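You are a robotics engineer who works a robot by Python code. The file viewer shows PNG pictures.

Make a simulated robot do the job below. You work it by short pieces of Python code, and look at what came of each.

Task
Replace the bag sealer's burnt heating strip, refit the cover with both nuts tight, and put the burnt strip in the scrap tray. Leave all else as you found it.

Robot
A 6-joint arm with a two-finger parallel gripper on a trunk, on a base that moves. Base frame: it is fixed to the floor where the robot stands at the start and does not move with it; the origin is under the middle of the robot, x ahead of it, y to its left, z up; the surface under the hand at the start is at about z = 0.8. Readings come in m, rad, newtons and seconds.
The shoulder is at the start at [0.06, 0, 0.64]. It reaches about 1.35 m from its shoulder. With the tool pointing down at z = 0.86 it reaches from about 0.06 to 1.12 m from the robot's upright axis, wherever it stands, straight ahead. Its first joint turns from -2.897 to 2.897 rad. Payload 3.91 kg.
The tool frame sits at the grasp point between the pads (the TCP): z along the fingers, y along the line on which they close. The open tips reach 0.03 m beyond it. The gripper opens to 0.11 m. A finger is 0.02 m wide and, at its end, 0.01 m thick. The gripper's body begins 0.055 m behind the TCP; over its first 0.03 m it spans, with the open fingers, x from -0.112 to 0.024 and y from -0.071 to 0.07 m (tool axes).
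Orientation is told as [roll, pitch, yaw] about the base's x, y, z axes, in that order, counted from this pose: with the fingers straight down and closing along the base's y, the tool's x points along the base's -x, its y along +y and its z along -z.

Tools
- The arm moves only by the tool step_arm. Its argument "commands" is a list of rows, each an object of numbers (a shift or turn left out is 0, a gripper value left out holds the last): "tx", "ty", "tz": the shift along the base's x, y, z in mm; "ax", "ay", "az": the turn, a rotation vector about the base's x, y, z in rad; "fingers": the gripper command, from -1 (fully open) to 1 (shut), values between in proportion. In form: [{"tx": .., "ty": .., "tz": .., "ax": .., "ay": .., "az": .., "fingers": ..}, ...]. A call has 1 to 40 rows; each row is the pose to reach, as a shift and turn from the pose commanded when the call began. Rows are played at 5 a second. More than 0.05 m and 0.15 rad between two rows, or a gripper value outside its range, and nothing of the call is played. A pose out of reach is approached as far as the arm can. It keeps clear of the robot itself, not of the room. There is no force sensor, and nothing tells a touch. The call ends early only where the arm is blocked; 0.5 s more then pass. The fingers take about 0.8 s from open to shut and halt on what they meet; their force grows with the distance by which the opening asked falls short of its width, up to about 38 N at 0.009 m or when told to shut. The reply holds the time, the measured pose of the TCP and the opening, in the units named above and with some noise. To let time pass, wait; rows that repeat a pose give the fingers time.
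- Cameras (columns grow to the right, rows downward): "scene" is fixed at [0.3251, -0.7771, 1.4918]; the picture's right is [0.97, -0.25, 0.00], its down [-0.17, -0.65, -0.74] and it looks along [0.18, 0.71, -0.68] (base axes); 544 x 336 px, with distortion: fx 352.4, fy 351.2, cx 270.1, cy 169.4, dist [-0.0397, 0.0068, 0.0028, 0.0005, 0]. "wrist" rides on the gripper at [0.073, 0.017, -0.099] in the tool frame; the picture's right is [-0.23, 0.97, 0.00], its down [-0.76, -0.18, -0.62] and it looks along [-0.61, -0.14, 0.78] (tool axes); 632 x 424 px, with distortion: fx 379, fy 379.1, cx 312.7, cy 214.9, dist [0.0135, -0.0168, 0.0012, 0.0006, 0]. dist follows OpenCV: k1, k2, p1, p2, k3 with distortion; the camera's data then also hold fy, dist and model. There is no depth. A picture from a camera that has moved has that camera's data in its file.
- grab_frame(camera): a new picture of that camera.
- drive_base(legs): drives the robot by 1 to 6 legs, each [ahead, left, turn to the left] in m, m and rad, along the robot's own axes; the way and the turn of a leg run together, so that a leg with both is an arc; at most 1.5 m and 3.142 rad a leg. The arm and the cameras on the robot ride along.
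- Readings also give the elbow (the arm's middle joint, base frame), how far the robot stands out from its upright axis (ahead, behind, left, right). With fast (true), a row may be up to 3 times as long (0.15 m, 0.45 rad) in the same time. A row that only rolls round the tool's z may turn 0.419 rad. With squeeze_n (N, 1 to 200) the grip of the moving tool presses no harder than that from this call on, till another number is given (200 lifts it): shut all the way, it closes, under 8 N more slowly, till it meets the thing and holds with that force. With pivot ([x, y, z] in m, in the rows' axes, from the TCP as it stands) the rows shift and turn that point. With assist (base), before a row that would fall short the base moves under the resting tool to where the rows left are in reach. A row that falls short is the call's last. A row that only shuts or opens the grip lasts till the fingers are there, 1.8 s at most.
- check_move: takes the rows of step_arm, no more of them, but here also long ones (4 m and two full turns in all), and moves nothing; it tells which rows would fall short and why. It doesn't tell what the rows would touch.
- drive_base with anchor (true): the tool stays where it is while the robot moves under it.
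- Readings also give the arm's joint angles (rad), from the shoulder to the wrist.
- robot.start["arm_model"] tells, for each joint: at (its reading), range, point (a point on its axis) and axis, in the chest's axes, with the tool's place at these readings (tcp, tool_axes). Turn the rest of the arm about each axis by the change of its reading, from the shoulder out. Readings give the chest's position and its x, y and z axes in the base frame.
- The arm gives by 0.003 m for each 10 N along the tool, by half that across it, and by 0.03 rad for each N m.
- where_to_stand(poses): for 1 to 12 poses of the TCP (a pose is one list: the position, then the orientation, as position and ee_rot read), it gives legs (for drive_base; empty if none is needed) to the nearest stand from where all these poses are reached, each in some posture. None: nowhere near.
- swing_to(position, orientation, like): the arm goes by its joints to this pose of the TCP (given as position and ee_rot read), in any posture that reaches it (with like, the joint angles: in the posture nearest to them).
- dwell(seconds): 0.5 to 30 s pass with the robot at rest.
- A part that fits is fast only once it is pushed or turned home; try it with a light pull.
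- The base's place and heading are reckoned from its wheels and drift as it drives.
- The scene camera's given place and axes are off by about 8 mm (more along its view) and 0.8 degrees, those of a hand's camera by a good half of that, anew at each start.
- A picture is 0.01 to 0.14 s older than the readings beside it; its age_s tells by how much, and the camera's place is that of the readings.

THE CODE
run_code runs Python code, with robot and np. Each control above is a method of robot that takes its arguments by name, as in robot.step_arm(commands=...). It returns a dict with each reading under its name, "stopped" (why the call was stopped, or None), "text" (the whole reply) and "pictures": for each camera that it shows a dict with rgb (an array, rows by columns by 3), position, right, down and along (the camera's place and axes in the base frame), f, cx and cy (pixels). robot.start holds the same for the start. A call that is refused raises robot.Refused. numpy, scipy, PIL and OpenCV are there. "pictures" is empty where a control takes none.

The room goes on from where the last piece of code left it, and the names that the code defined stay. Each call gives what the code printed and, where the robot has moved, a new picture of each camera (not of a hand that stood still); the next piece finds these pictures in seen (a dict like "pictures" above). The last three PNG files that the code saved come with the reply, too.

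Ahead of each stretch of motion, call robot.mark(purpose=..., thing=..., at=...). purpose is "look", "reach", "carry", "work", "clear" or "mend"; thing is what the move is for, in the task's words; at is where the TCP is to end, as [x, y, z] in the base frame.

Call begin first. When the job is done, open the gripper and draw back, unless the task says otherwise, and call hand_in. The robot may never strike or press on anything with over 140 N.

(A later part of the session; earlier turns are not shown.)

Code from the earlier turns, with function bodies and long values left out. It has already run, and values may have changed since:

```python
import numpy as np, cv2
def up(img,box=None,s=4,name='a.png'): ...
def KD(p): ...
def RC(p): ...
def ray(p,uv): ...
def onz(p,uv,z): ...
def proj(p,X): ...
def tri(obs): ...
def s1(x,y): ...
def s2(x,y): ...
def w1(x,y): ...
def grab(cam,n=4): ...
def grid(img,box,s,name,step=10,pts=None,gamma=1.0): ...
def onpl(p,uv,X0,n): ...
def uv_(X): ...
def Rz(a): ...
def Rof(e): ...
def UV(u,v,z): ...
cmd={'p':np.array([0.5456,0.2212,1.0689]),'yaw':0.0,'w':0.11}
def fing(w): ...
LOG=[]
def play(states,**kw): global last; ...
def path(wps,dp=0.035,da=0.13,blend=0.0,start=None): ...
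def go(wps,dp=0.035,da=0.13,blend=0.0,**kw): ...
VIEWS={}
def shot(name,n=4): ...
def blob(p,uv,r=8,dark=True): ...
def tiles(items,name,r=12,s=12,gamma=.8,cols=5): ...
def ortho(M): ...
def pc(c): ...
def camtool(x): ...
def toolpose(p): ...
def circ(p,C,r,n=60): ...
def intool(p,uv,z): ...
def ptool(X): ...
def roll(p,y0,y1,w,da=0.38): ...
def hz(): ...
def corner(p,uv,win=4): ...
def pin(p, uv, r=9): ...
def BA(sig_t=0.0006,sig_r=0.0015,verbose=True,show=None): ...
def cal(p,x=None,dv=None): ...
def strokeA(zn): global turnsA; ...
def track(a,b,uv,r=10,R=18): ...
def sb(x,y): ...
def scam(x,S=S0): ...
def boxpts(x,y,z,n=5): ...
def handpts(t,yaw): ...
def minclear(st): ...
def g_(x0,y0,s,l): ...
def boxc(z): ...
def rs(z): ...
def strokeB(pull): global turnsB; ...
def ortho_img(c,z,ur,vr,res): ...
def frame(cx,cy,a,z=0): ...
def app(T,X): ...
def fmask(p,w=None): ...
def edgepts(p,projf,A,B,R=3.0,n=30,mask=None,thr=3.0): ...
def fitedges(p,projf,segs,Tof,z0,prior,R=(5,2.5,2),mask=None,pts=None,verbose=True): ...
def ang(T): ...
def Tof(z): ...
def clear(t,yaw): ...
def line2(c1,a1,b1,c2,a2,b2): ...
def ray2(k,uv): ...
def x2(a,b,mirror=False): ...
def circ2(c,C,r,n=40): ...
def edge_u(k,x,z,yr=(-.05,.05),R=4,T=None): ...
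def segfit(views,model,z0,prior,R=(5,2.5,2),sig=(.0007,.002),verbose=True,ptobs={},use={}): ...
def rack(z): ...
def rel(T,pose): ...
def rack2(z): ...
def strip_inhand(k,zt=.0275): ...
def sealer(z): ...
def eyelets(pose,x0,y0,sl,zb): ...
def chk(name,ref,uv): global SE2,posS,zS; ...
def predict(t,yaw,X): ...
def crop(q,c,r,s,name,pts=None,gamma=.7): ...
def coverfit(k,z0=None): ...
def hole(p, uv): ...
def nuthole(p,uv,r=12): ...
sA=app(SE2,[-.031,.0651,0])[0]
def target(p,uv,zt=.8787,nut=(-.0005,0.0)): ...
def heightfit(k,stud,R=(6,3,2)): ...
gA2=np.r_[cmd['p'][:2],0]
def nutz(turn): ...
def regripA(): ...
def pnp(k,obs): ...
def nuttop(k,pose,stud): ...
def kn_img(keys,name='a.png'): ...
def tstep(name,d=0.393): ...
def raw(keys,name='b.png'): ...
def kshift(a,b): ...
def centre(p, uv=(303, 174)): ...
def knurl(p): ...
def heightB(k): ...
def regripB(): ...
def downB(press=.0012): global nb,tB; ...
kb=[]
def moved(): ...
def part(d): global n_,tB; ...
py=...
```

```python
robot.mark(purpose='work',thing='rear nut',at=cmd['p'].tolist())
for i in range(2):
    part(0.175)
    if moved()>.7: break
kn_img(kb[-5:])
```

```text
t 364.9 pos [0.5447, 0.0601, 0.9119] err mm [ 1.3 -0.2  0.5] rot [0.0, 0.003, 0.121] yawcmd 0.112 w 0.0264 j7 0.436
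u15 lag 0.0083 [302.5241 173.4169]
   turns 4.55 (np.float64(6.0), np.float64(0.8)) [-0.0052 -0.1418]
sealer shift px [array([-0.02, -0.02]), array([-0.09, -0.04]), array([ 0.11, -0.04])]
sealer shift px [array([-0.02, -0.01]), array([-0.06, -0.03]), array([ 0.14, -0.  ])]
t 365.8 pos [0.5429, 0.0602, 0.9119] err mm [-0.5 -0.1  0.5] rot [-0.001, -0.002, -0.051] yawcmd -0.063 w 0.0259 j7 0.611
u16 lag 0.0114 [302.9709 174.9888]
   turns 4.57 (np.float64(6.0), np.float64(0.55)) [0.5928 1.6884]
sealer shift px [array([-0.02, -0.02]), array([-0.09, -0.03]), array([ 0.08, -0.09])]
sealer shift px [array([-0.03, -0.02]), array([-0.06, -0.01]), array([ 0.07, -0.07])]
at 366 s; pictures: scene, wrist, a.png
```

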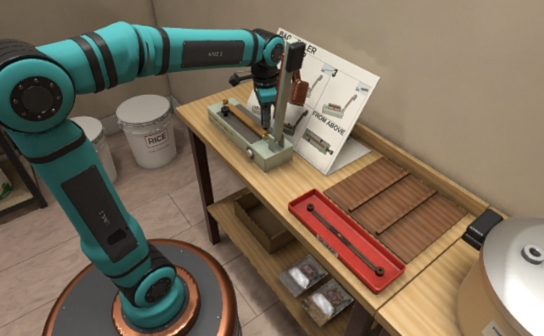

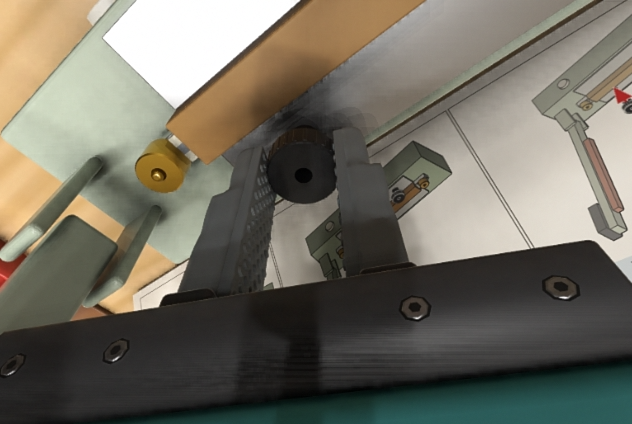

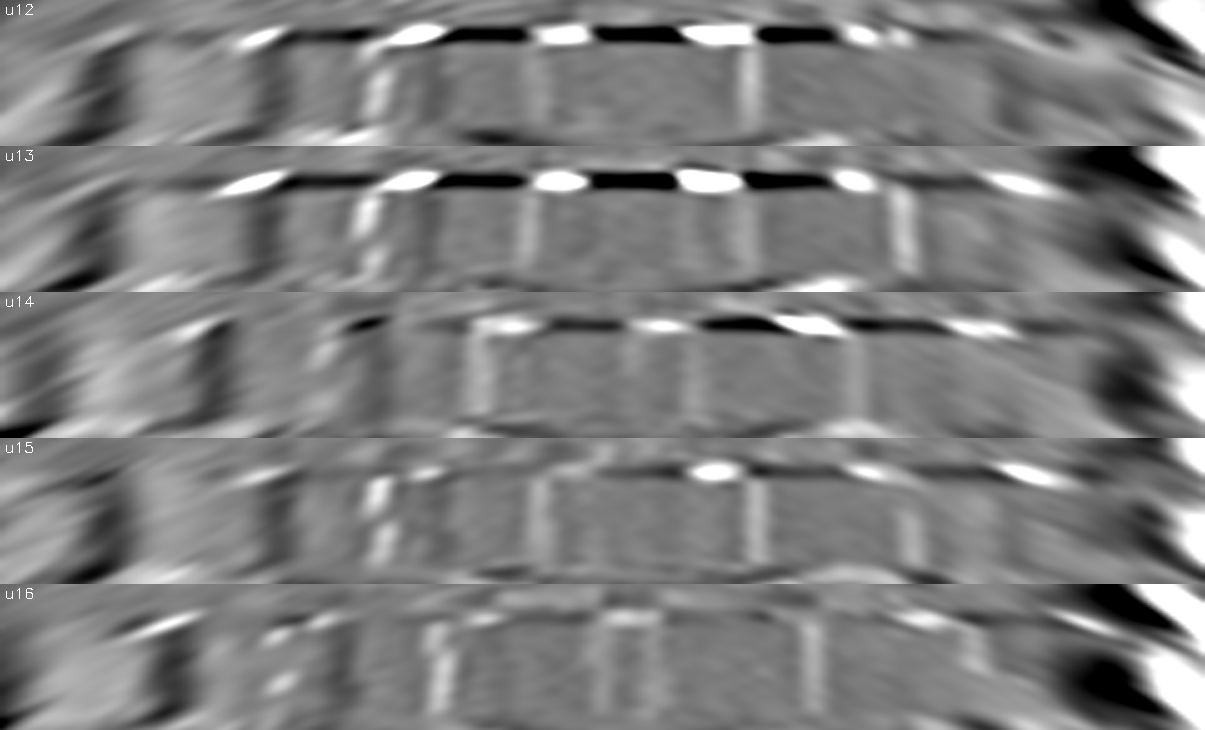

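```python
print(gA2, sA)
p0=cmd['p'].copy();y0=cmd['yaw']
pA=np.r_[np.array(gA2)[:2],0.9112]
upB=np.r_[p0[:2],0.950];upA=np.r_[pA[:2],0.950]
st1=[(p0,y0,0.040)]+path([(upB,y0,0.040)],dp=0.025,start=(p0,y0,0.040))[:-1]
stall=[(p0,y0,0.040)]+path([(upB,y0,0.04),(upA,0.03,0.04),(pA,0.03,0.04)],dp=0.025,blend=0.5,start=(p0,y0,0.040))
print(minclear(stall))
for s in stall: print(np.round(s[0],4),round(s[1],3),s[2])
```

```text
[0.4396 0.1602 0.    ] [0.4393 0.1596 0.    ]
{'brown': (42, 46), 'barm': (51, 74), 'cam': (125, 185), 'body': (24, 80), 'blk': (62, 83), 'wrist': (49, 122), 'fore': (59, 999)}
[0.5434 0.0603 0.9114] -0.063 0.04
[0.5434 0.0603 0.9228] -0.063 0.04
[0.5422 0.0615 0.9439] -0.062 0.04
[0.5301 0.0731 0.95  ] -0.051 0.04
[0.5137 0.0889 0.95  ] -0.036 0.04
[0.4972 0.1047 0.95  ] -0.022 0.04
[0.4808 0.1206 0.95  ] -0.007 0.04
[0.4643 0.1364 0.95  ] 0.008 0.04
[0.448  0.1521 0.9498] 0.023 0.04
[0.4397 0.1601 0.9384] 0.03 0.04
[0.4396 0.1602 0.9203] 0.03 0.04
[0.4396 0.1602 0.9112] 0.03 0.04
at 366 s; pictures: none, as the robot has not moved
```

```python
robot.mark(purpose='reach',thing='front nut',at=pA.tolist())
r=play(stall)
p=shot('A_re0')
print(centre(p))
moved()
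```

```text
t 369.0 pos [0.4406, 0.1606, 0.9108] err mm [ 1.   0.4 -0.4] rot [-0.003, 0.0, 0.029] yawcmd 0.030 w 0.0397 j7 0.829
[300.5579 171.4829]
sealer shift px [array([-0.03, -0.01]), array([-0.11, -0.09]), array([-0.  , -0.03])]
at 369 s; pictures: scene, wrist
```

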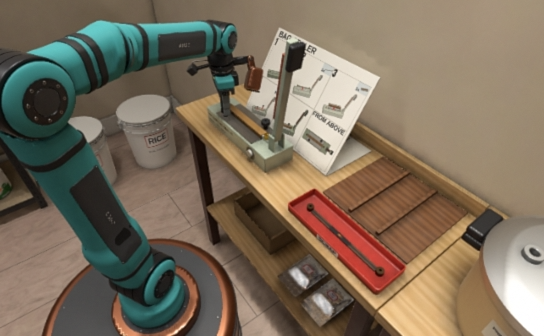

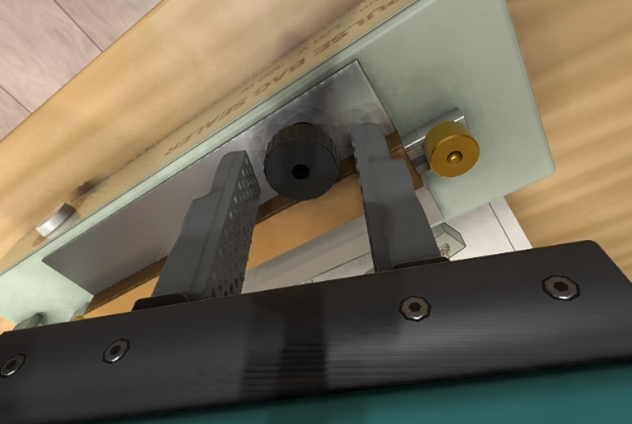

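```python
pA2=np.array([0.4387,0.1599,0.9112])
robot.mark(purpose='work',thing='front nut',at=pA2.tolist())
r=play([(pA2,0.03,0.036),(pA2,0.03,0.0)])
p=shot('v0');print(centre(p))
ka=['v0'];tA2=0
def partA(d):
    global tA2
    k='v%d'%len(ka);lag=tstep(k,d);ka.append(k);tA2+=d
    sh=kshift(ka[-2],k);dc=centre(VIEWS[k])-centre(VIEWS[ka[-2]]);print('   extra deg %.0f'%np.degrees(tA2),sh,dc)
    return sh[0]
for i in range(3):
    s=partA(0.175)
    if moved()>.7: break
kn_img(ka[-5:])
```

```text
t 369.7 pos [0.4404, 0.1601, 0.9107] err mm [ 1.7  0.2 -0.5] rot [-0.005, 0.0, 0.029] yawcmd 0.030 w 0.0258 j7 0.829
[302.0321 171.9795]
t 370.7 pos [0.4404, 0.1601, 0.9107] err mm [ 1.7  0.2 -0.5] rot [-0.008, 0.003, -0.129] yawcmd -0.145 w 0.0258 j7 0.988
v1 lag 0.0148 [302.1758 171.8909]
   extra deg 10 (np.float64(0.0), np.float64(0.97)) [-0.0401  0.0052]
sealer shift px [array([-0.03, -0.02]), array([-0.08, -0.08]), array([ 0.01, -0.01])]
t 371.7 pos [0.4405, 0.1589, 0.9117] err mm [ 1.8 -1.   0.5] rot [-0.006, -0.003, -0.305] yawcmd -0.320 w 0.0258 j7 1.164
v2 lag 0.0141 [302.0441 172.0137]
   extra deg 20 (np.float64(-0.5), np.float64(0.97)) [0.1547 0.063 ]
sealer shift px [array([-0.03, -0.02]), array([-0.08, -0.09]), array([ 0.03, -0.01])]
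t 372.8 pos [0.4404, 0.1588, 0.9117] err mm [ 1.7 -1.1  0.5] rot [-0.005, -0.001, -0.481] yawcmd -0.495 w 0.0258 j7 1.34
v3 lag 0.0131 [302.0409 172.2525]
   extra deg 30 (np.float64(-0.5), np.float64(0.95)) [0.0904 0.2058]
sealer shift px [array([-0.01, -0.01]), array([-0.11, -0.08]), array([ 0.05, -0.  ])]
at 373 s; pictures: scene, wrist, a.png
```

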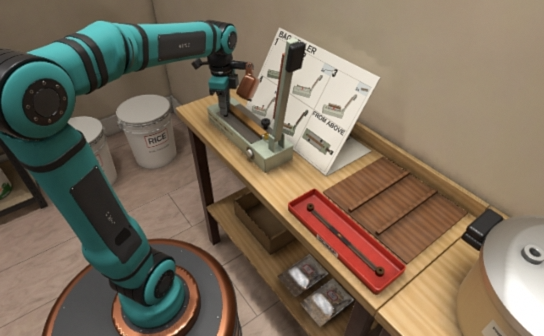

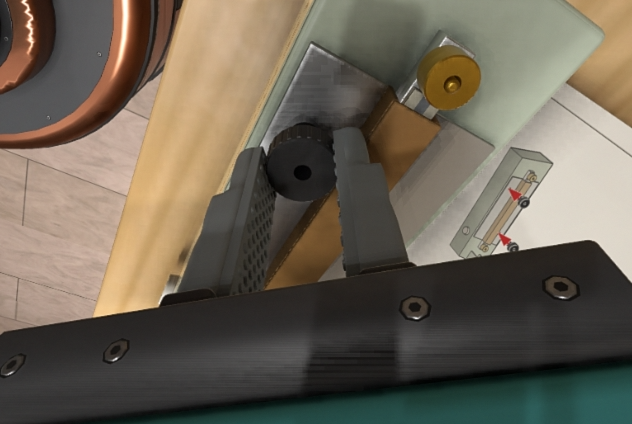

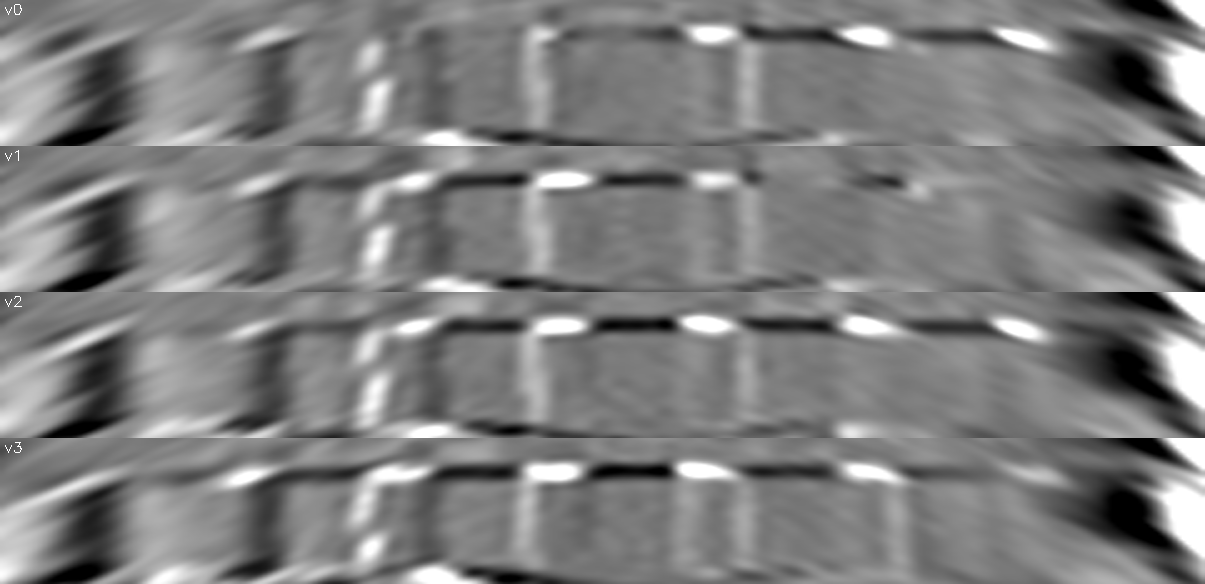

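```python
robot.mark(purpose='work',thing='front nut',at=pA2.tolist())
nslip=0
for i in range(7):
    s=partA(0.175)
    nslip = nslip+1 if abs(s)>=4 else 0
    if moved()>.7 or nslip>=2: break
kn_img(ka[-5:])
```

```text
t 374.0 pos [0.4404, 0.1588, 0.9117] err mm [ 1.7 -1.1  0.5] rot [-0.004, -0.002, -0.662] yawcmd -0.670 w 0.0258 j7 1.518
v4 lag 0.0070 [302.0497 172.3377]
   extra deg 40 (np.float64(0.0), np.float64(0.95)) [-0.0475 -0.0088]
sealer shift px [array([-0.03, -0.02]), array([-0.09, -0.09]), array([ 0.06, -0.01])]
t 374.9 pos [0.4403, 0.1587, 0.9116] err mm [ 1.6 -1.2  0.4] rot [-0.006, 0.001, -0.827] yawcmd -0.845 w 0.0258 j7 1.684
v5 lag 0.0172 [302.1763 172.451 ]
   extra deg 50 (np.float64(-0.5), np.float64(0.97)) [0.0609 0.1133]
sealer shift px [array([-0.02, -0.01]), array([-0.09, -0.09]), array([ 0.06, -0.01])]
t 375.9 pos [0.4403, 0.1586, 0.9116] err mm [ 1.6 -1.3  0.4] rot [-0.01, 0.0, -1.002] yawcmd -1.020 w 0.0259 j7 1.855
v6 lag 0.0177 [302.2872 172.4501]
   extra deg 60 (np.float64(0.0), np.float64(0.98)) [-0.1379 -0.01  ]
sealer shift px [array([-0.03, -0.02]), array([-0.11, -0.08]), array([-0.01, -0.04])]
t 377.0 pos [0.439, 0.1594, 0.9101] err mm [ 0.3 -0.5 -1.1] rot [-0.003, -0.003, -1.178] yawcmd -1.195 w 0.026 j7 2.035
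v7 lag 0.0168 [302.5033 174.0175]
   extra deg 70 (np.float64(-3.5), np.float64(0.92)) [0.4493 1.6513]
sealer shift px [array([-0.04, -0.02]), array([-0.1 , -0.06]), array([-0.01, -0.04])]
t 377.9 pos [0.4398, 0.1611, 0.9102] err mm [ 1.1  1.2 -1. ] rot [-0.002, -0.003, -1.354] yawcmd -1.370 w 0.0263 j7 2.215
v8 lag 0.0137 [303.1473 175.9957]
   extra deg 80 (np.float64(6.5), np.float64(0.82)) [0.6754 1.9614]
sealer shift px [array([-0.03, -0.02]), array([-0.1 , -0.07]), array([ 0.01, -0.04])]
t 379.0 pos [0.4401, 0.1607, 0.9101] err mm [ 1.4  0.8 -1.1] rot [-0.002, -0.004, -1.537] yawcmd -1.545 w 0.026 j7 2.395
v9 lag 0.0069 [302.7986 174.954 ]
   extra deg 90 (np.float64(5.5), np.float64(0.81)) [-0.3264 -0.9126]
sealer shift px [array([-0.02, -0.02]), array([-0.13, -0.07]), array([ 0.  , -0.03])]
at 379 s; pictures: scene, wrist, a.png
```

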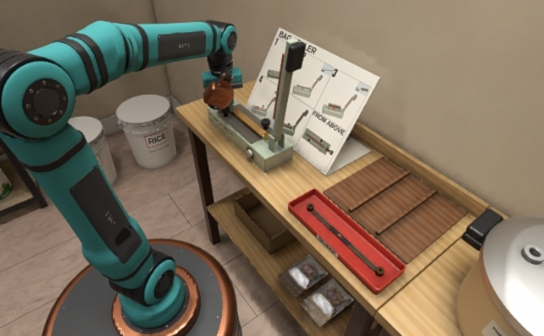

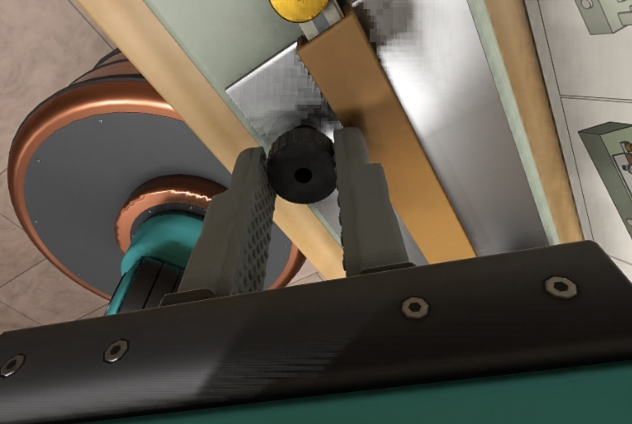

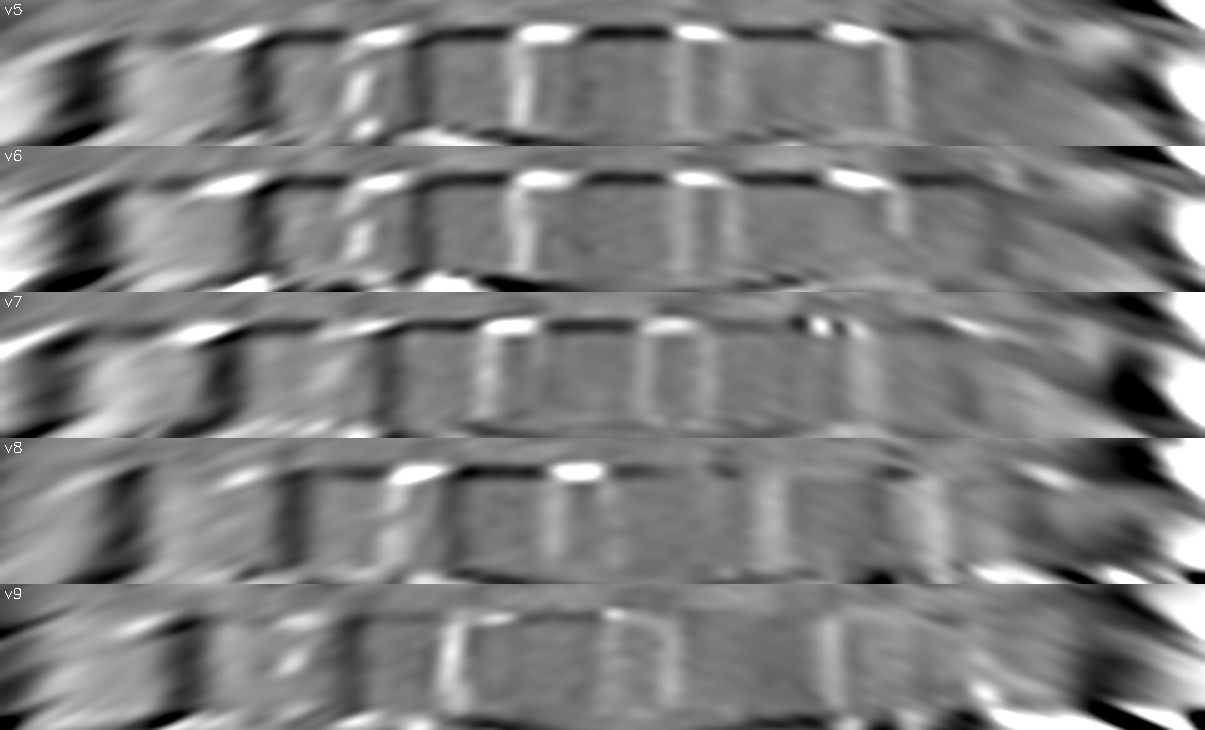

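```python
p0=cmd['p'].copy();y0=cmd['yaw']
pe=UV(0.36,0.02,1.05)
st=[(p0,y0,0.044)]+path([(np.r_[p0[:2],0.965],y0,0.05),(pe,-0.8,0.11)],dp=0.03,blend=0.7,start=(p0,y0,0.044))
mc=minclear(st);print(mc)
assert min(v[0] for v in mc.values())>15
robot.mark(purpose='clear',thing='front nut',at=np.array(pe).tolist())
r=play(st)
p=shot('final');moved()
S=grab('scene',4)
from PIL import Image
im=S['rgb'] if isinstance(S,dict) else S
im=np.clip(im,0,255).astype(np.uint8)
Image.fromarray(im[20:320,160:480]).resize((1280,1200),Image.LANCZOS).save('final_scene.png')
Image.fromarray(np.clip(p['rgb'],0,255).astype(np.uint8)).resize((1264,848),Image.LANCZOS).save('final_wrist.png')
```

```text
{'brown': (121, 203), 'barm': (140, 213), 'cam': (274, 142), 'body': (171, 118), 'blk': (167, 169), 'wrist': (179, 176), 'fore': (181, 999)}
t 381.9 pos [0.3282, 0.1476, 1.0496] err mm [ 0.1 -1.8 -0.4] rot [-0.004, -0.001, -0.801] yawcmd -0.800 w 0.1101 j7 1.85
sealer shift px [array([-0.03, -0.02]), array([-0.13, -0.09]), array([ 0.12, -0.04])]
at 382 s; pictures: scene, wrist, final_scene.png, final_wrist.png
```

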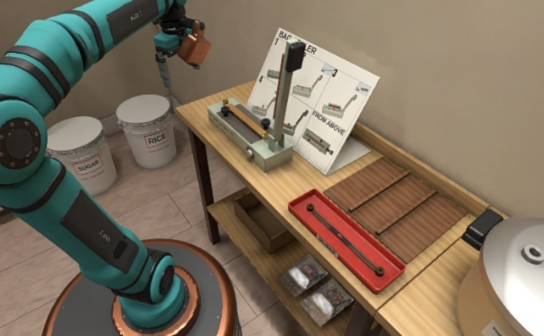

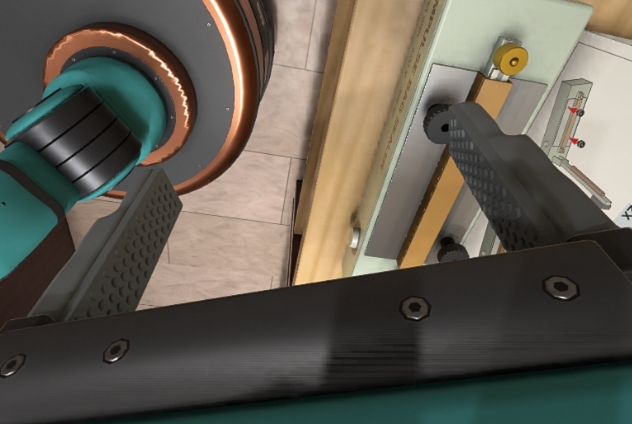

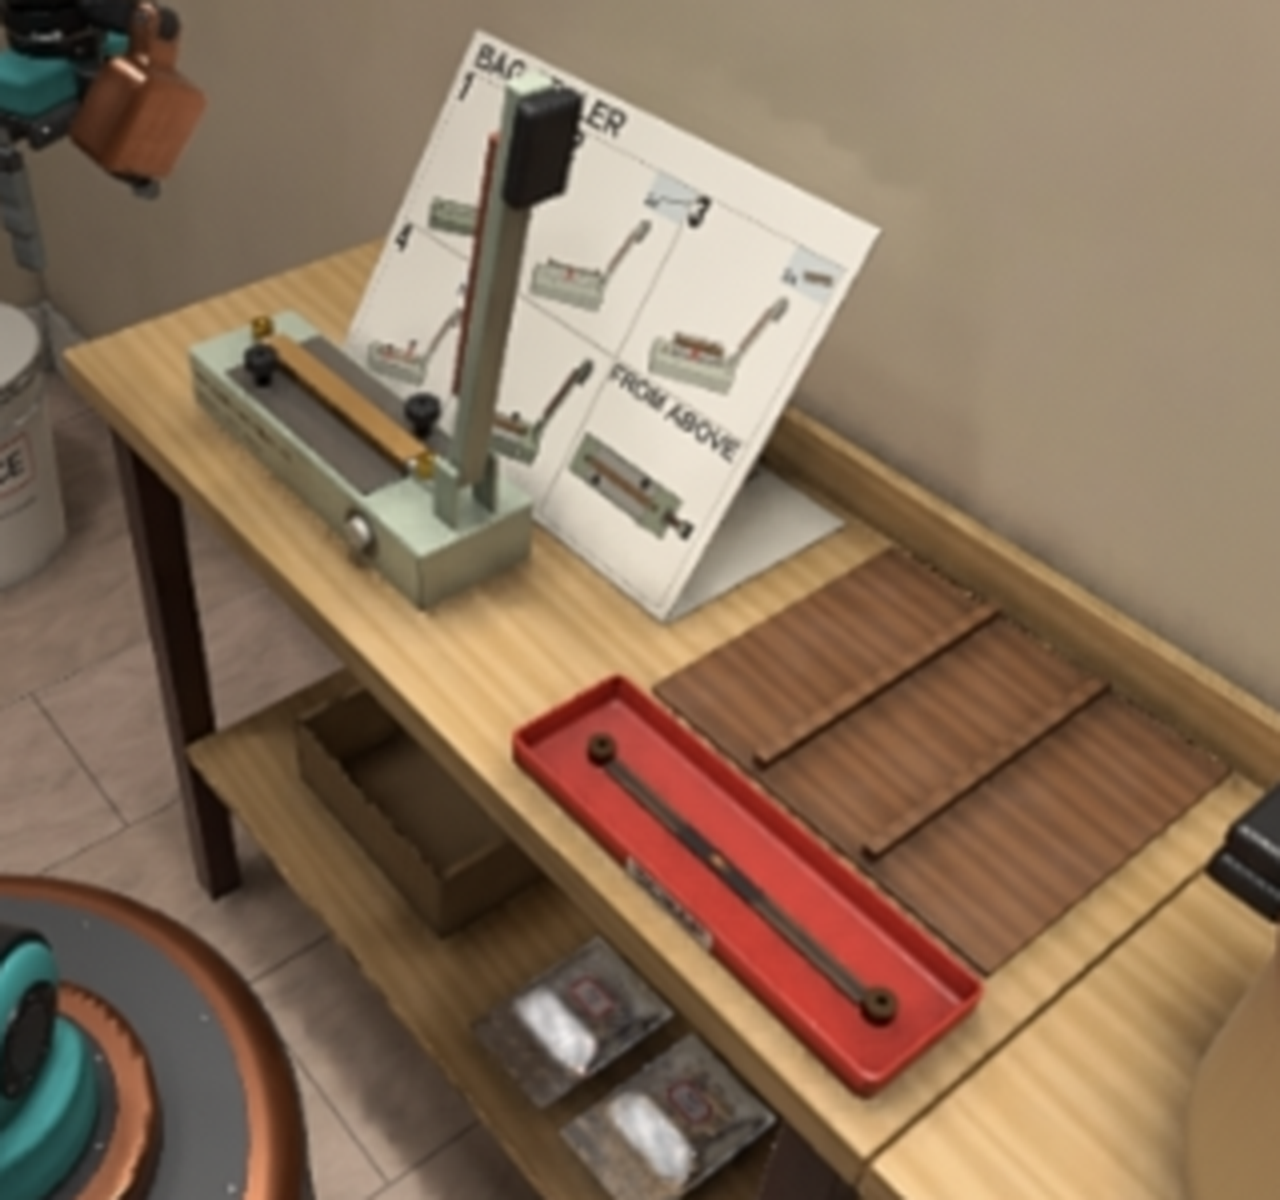

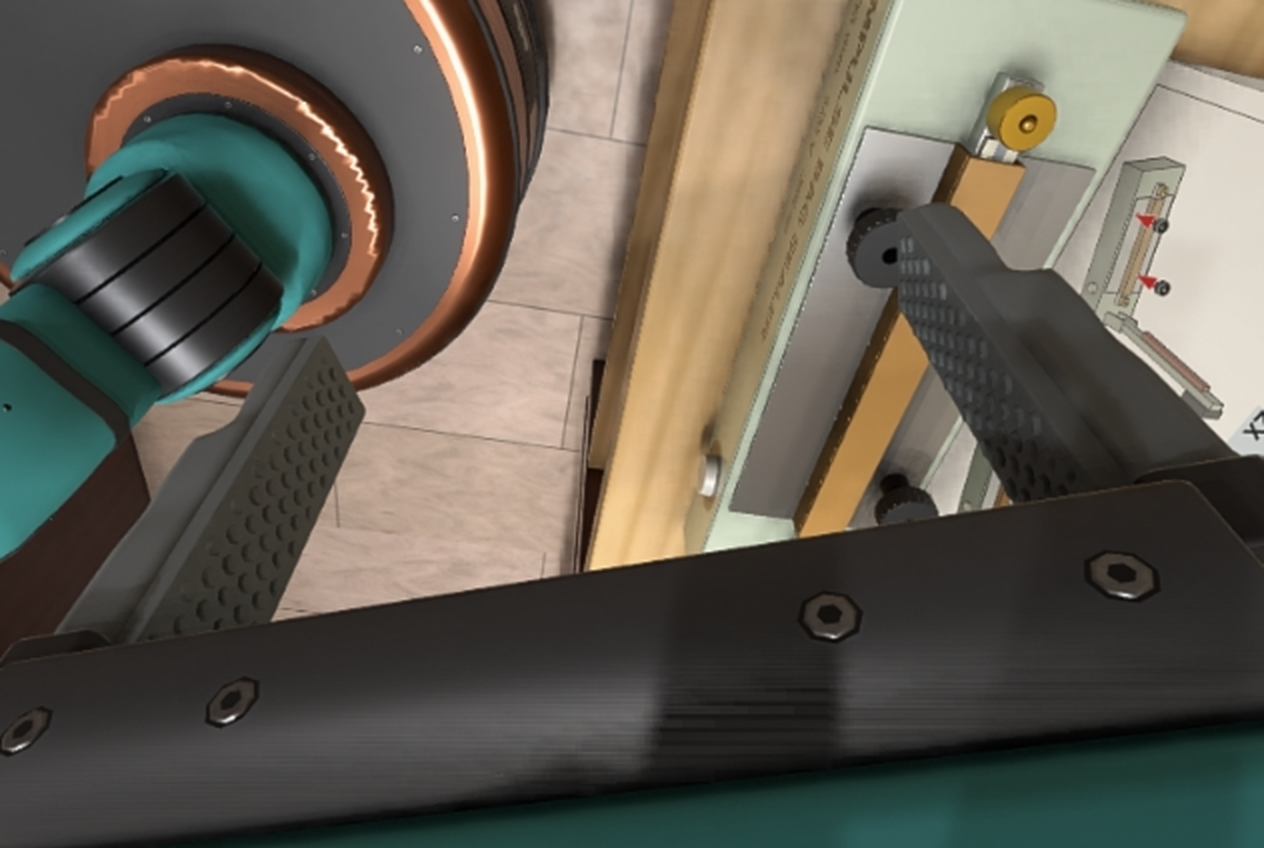

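```python
s0=robot.start['pictures']['scene']['rgb'].astype(float)
s1=im.astype(float)
d=np.clip(np.abs(s1*s0[100:300,400:540].mean()/s1[100:300,400:540].mean()-s0).max(2)*3,0,255)
out=np.vstack([s0,s1,np.dstack([d]*3)]).astype(np.uint8)
Image.fromarray(out).resize((816,1512),Image.LANCZOS).save('cmp.png')
```

```text
at 382 s; pictures: cmp.png
```

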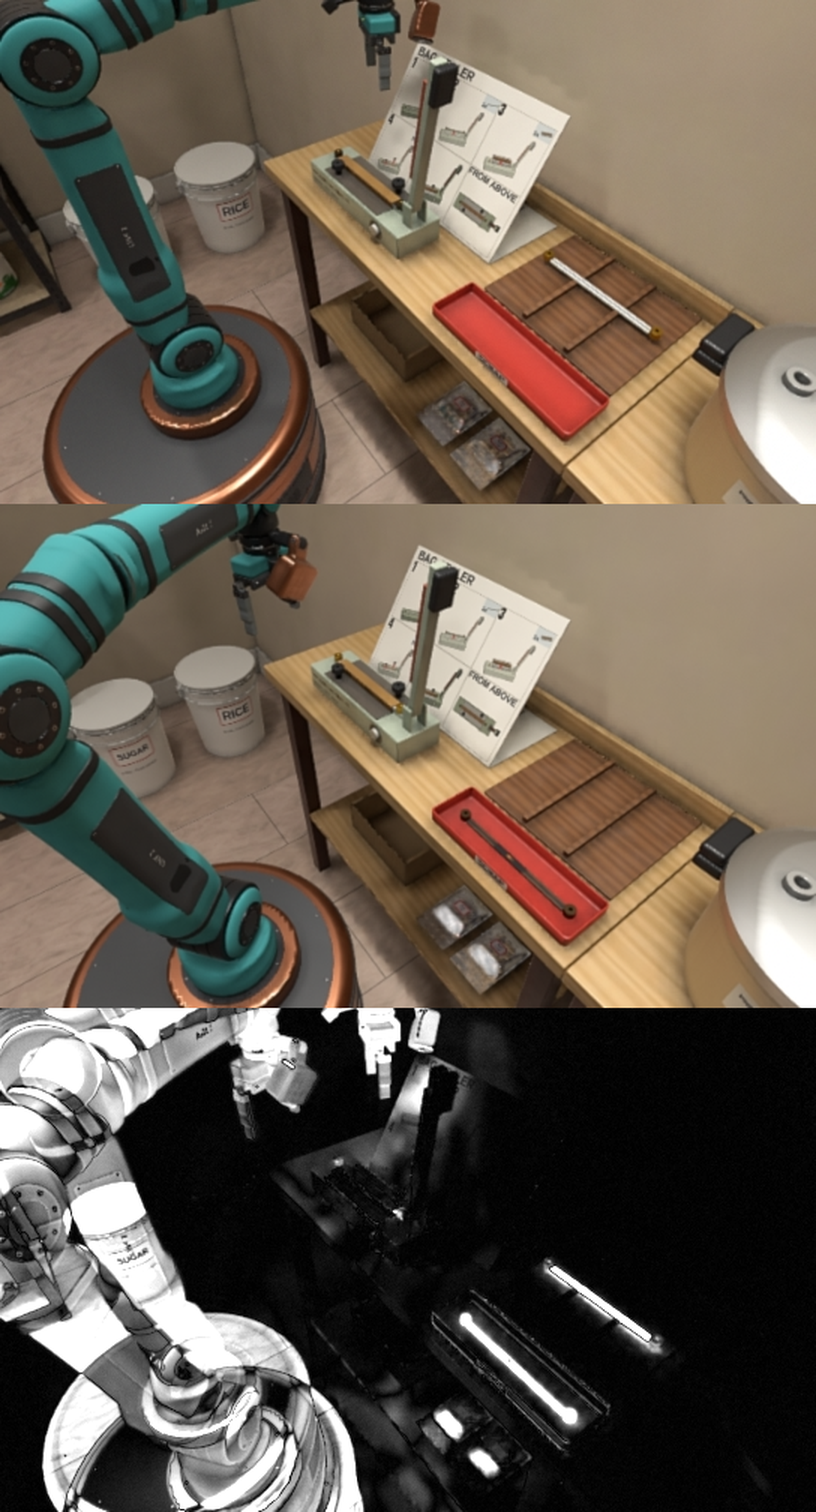

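```python
import cv2
def sh(uv,h=8):
    x,y=uv
    a=cv2.cvtColor(s0.astype(np.uint8),cv2.COLOR_RGB2GRAY);b=cv2.cvtColor(im,cv2.COLOR_RGB2GRAY)
    A=cv2.resize(a[y-h:y+h,x-h:x+h],None,fx=10,fy=10,interpolation=cv2.INTER_CUBIC)
    B=cv2.resize(b[y-h-4:y+h+4,x-h-4:x+h+4],None,fx=10,fy=10,interpolation=cv2.INTER_CUBIC)
    m=cv2.matchTemplate(B,A,cv2.TM_CCOEFF_NORMED);_,v,_,l=cv2.minMaxLoc(m)
    return (np.array(l)-40)/10,round(v,2)
for n,uv in dict(tray1=(290,206),tray2=(315,190),tray3=(377,291),tray4=(404,269),card=(326,173),card2=(379,78),sealer=(265,168),lever=(296,45),bag1=(305,258),bag2=(327,321),rack=(406,263),table=(180,107)).items(): print(n,sh(uv,6))
```

```text
tray1 (array([-0.3,  0.3]), 1.0)
tray2 (array([-0.2,  0.2]), 1.0)
tray3 (array([-0.5,  0.4]), 0.99)
tray4 (array([-0.3,  0.2]), 0.99)
card (array([0., 0.]), 1.0)
card2 (array([0., 0.]), 1.0)
sealer (array([ 0. , -0.1]), 0.99)
lever (array([-0.2,  0. ]), 0.99)
bag1 (array([0., 0.]), 0.95)
bag2 (array([0., 0.]), 1.0)
rack (array([-0.2,  0. ]), 0.99)
table (array([-0.1,  0. ]), 1.0)
at 382 s; pictures: none, as the robot has not moved
```

Request:
hand_in()

```text
Handed in.
```

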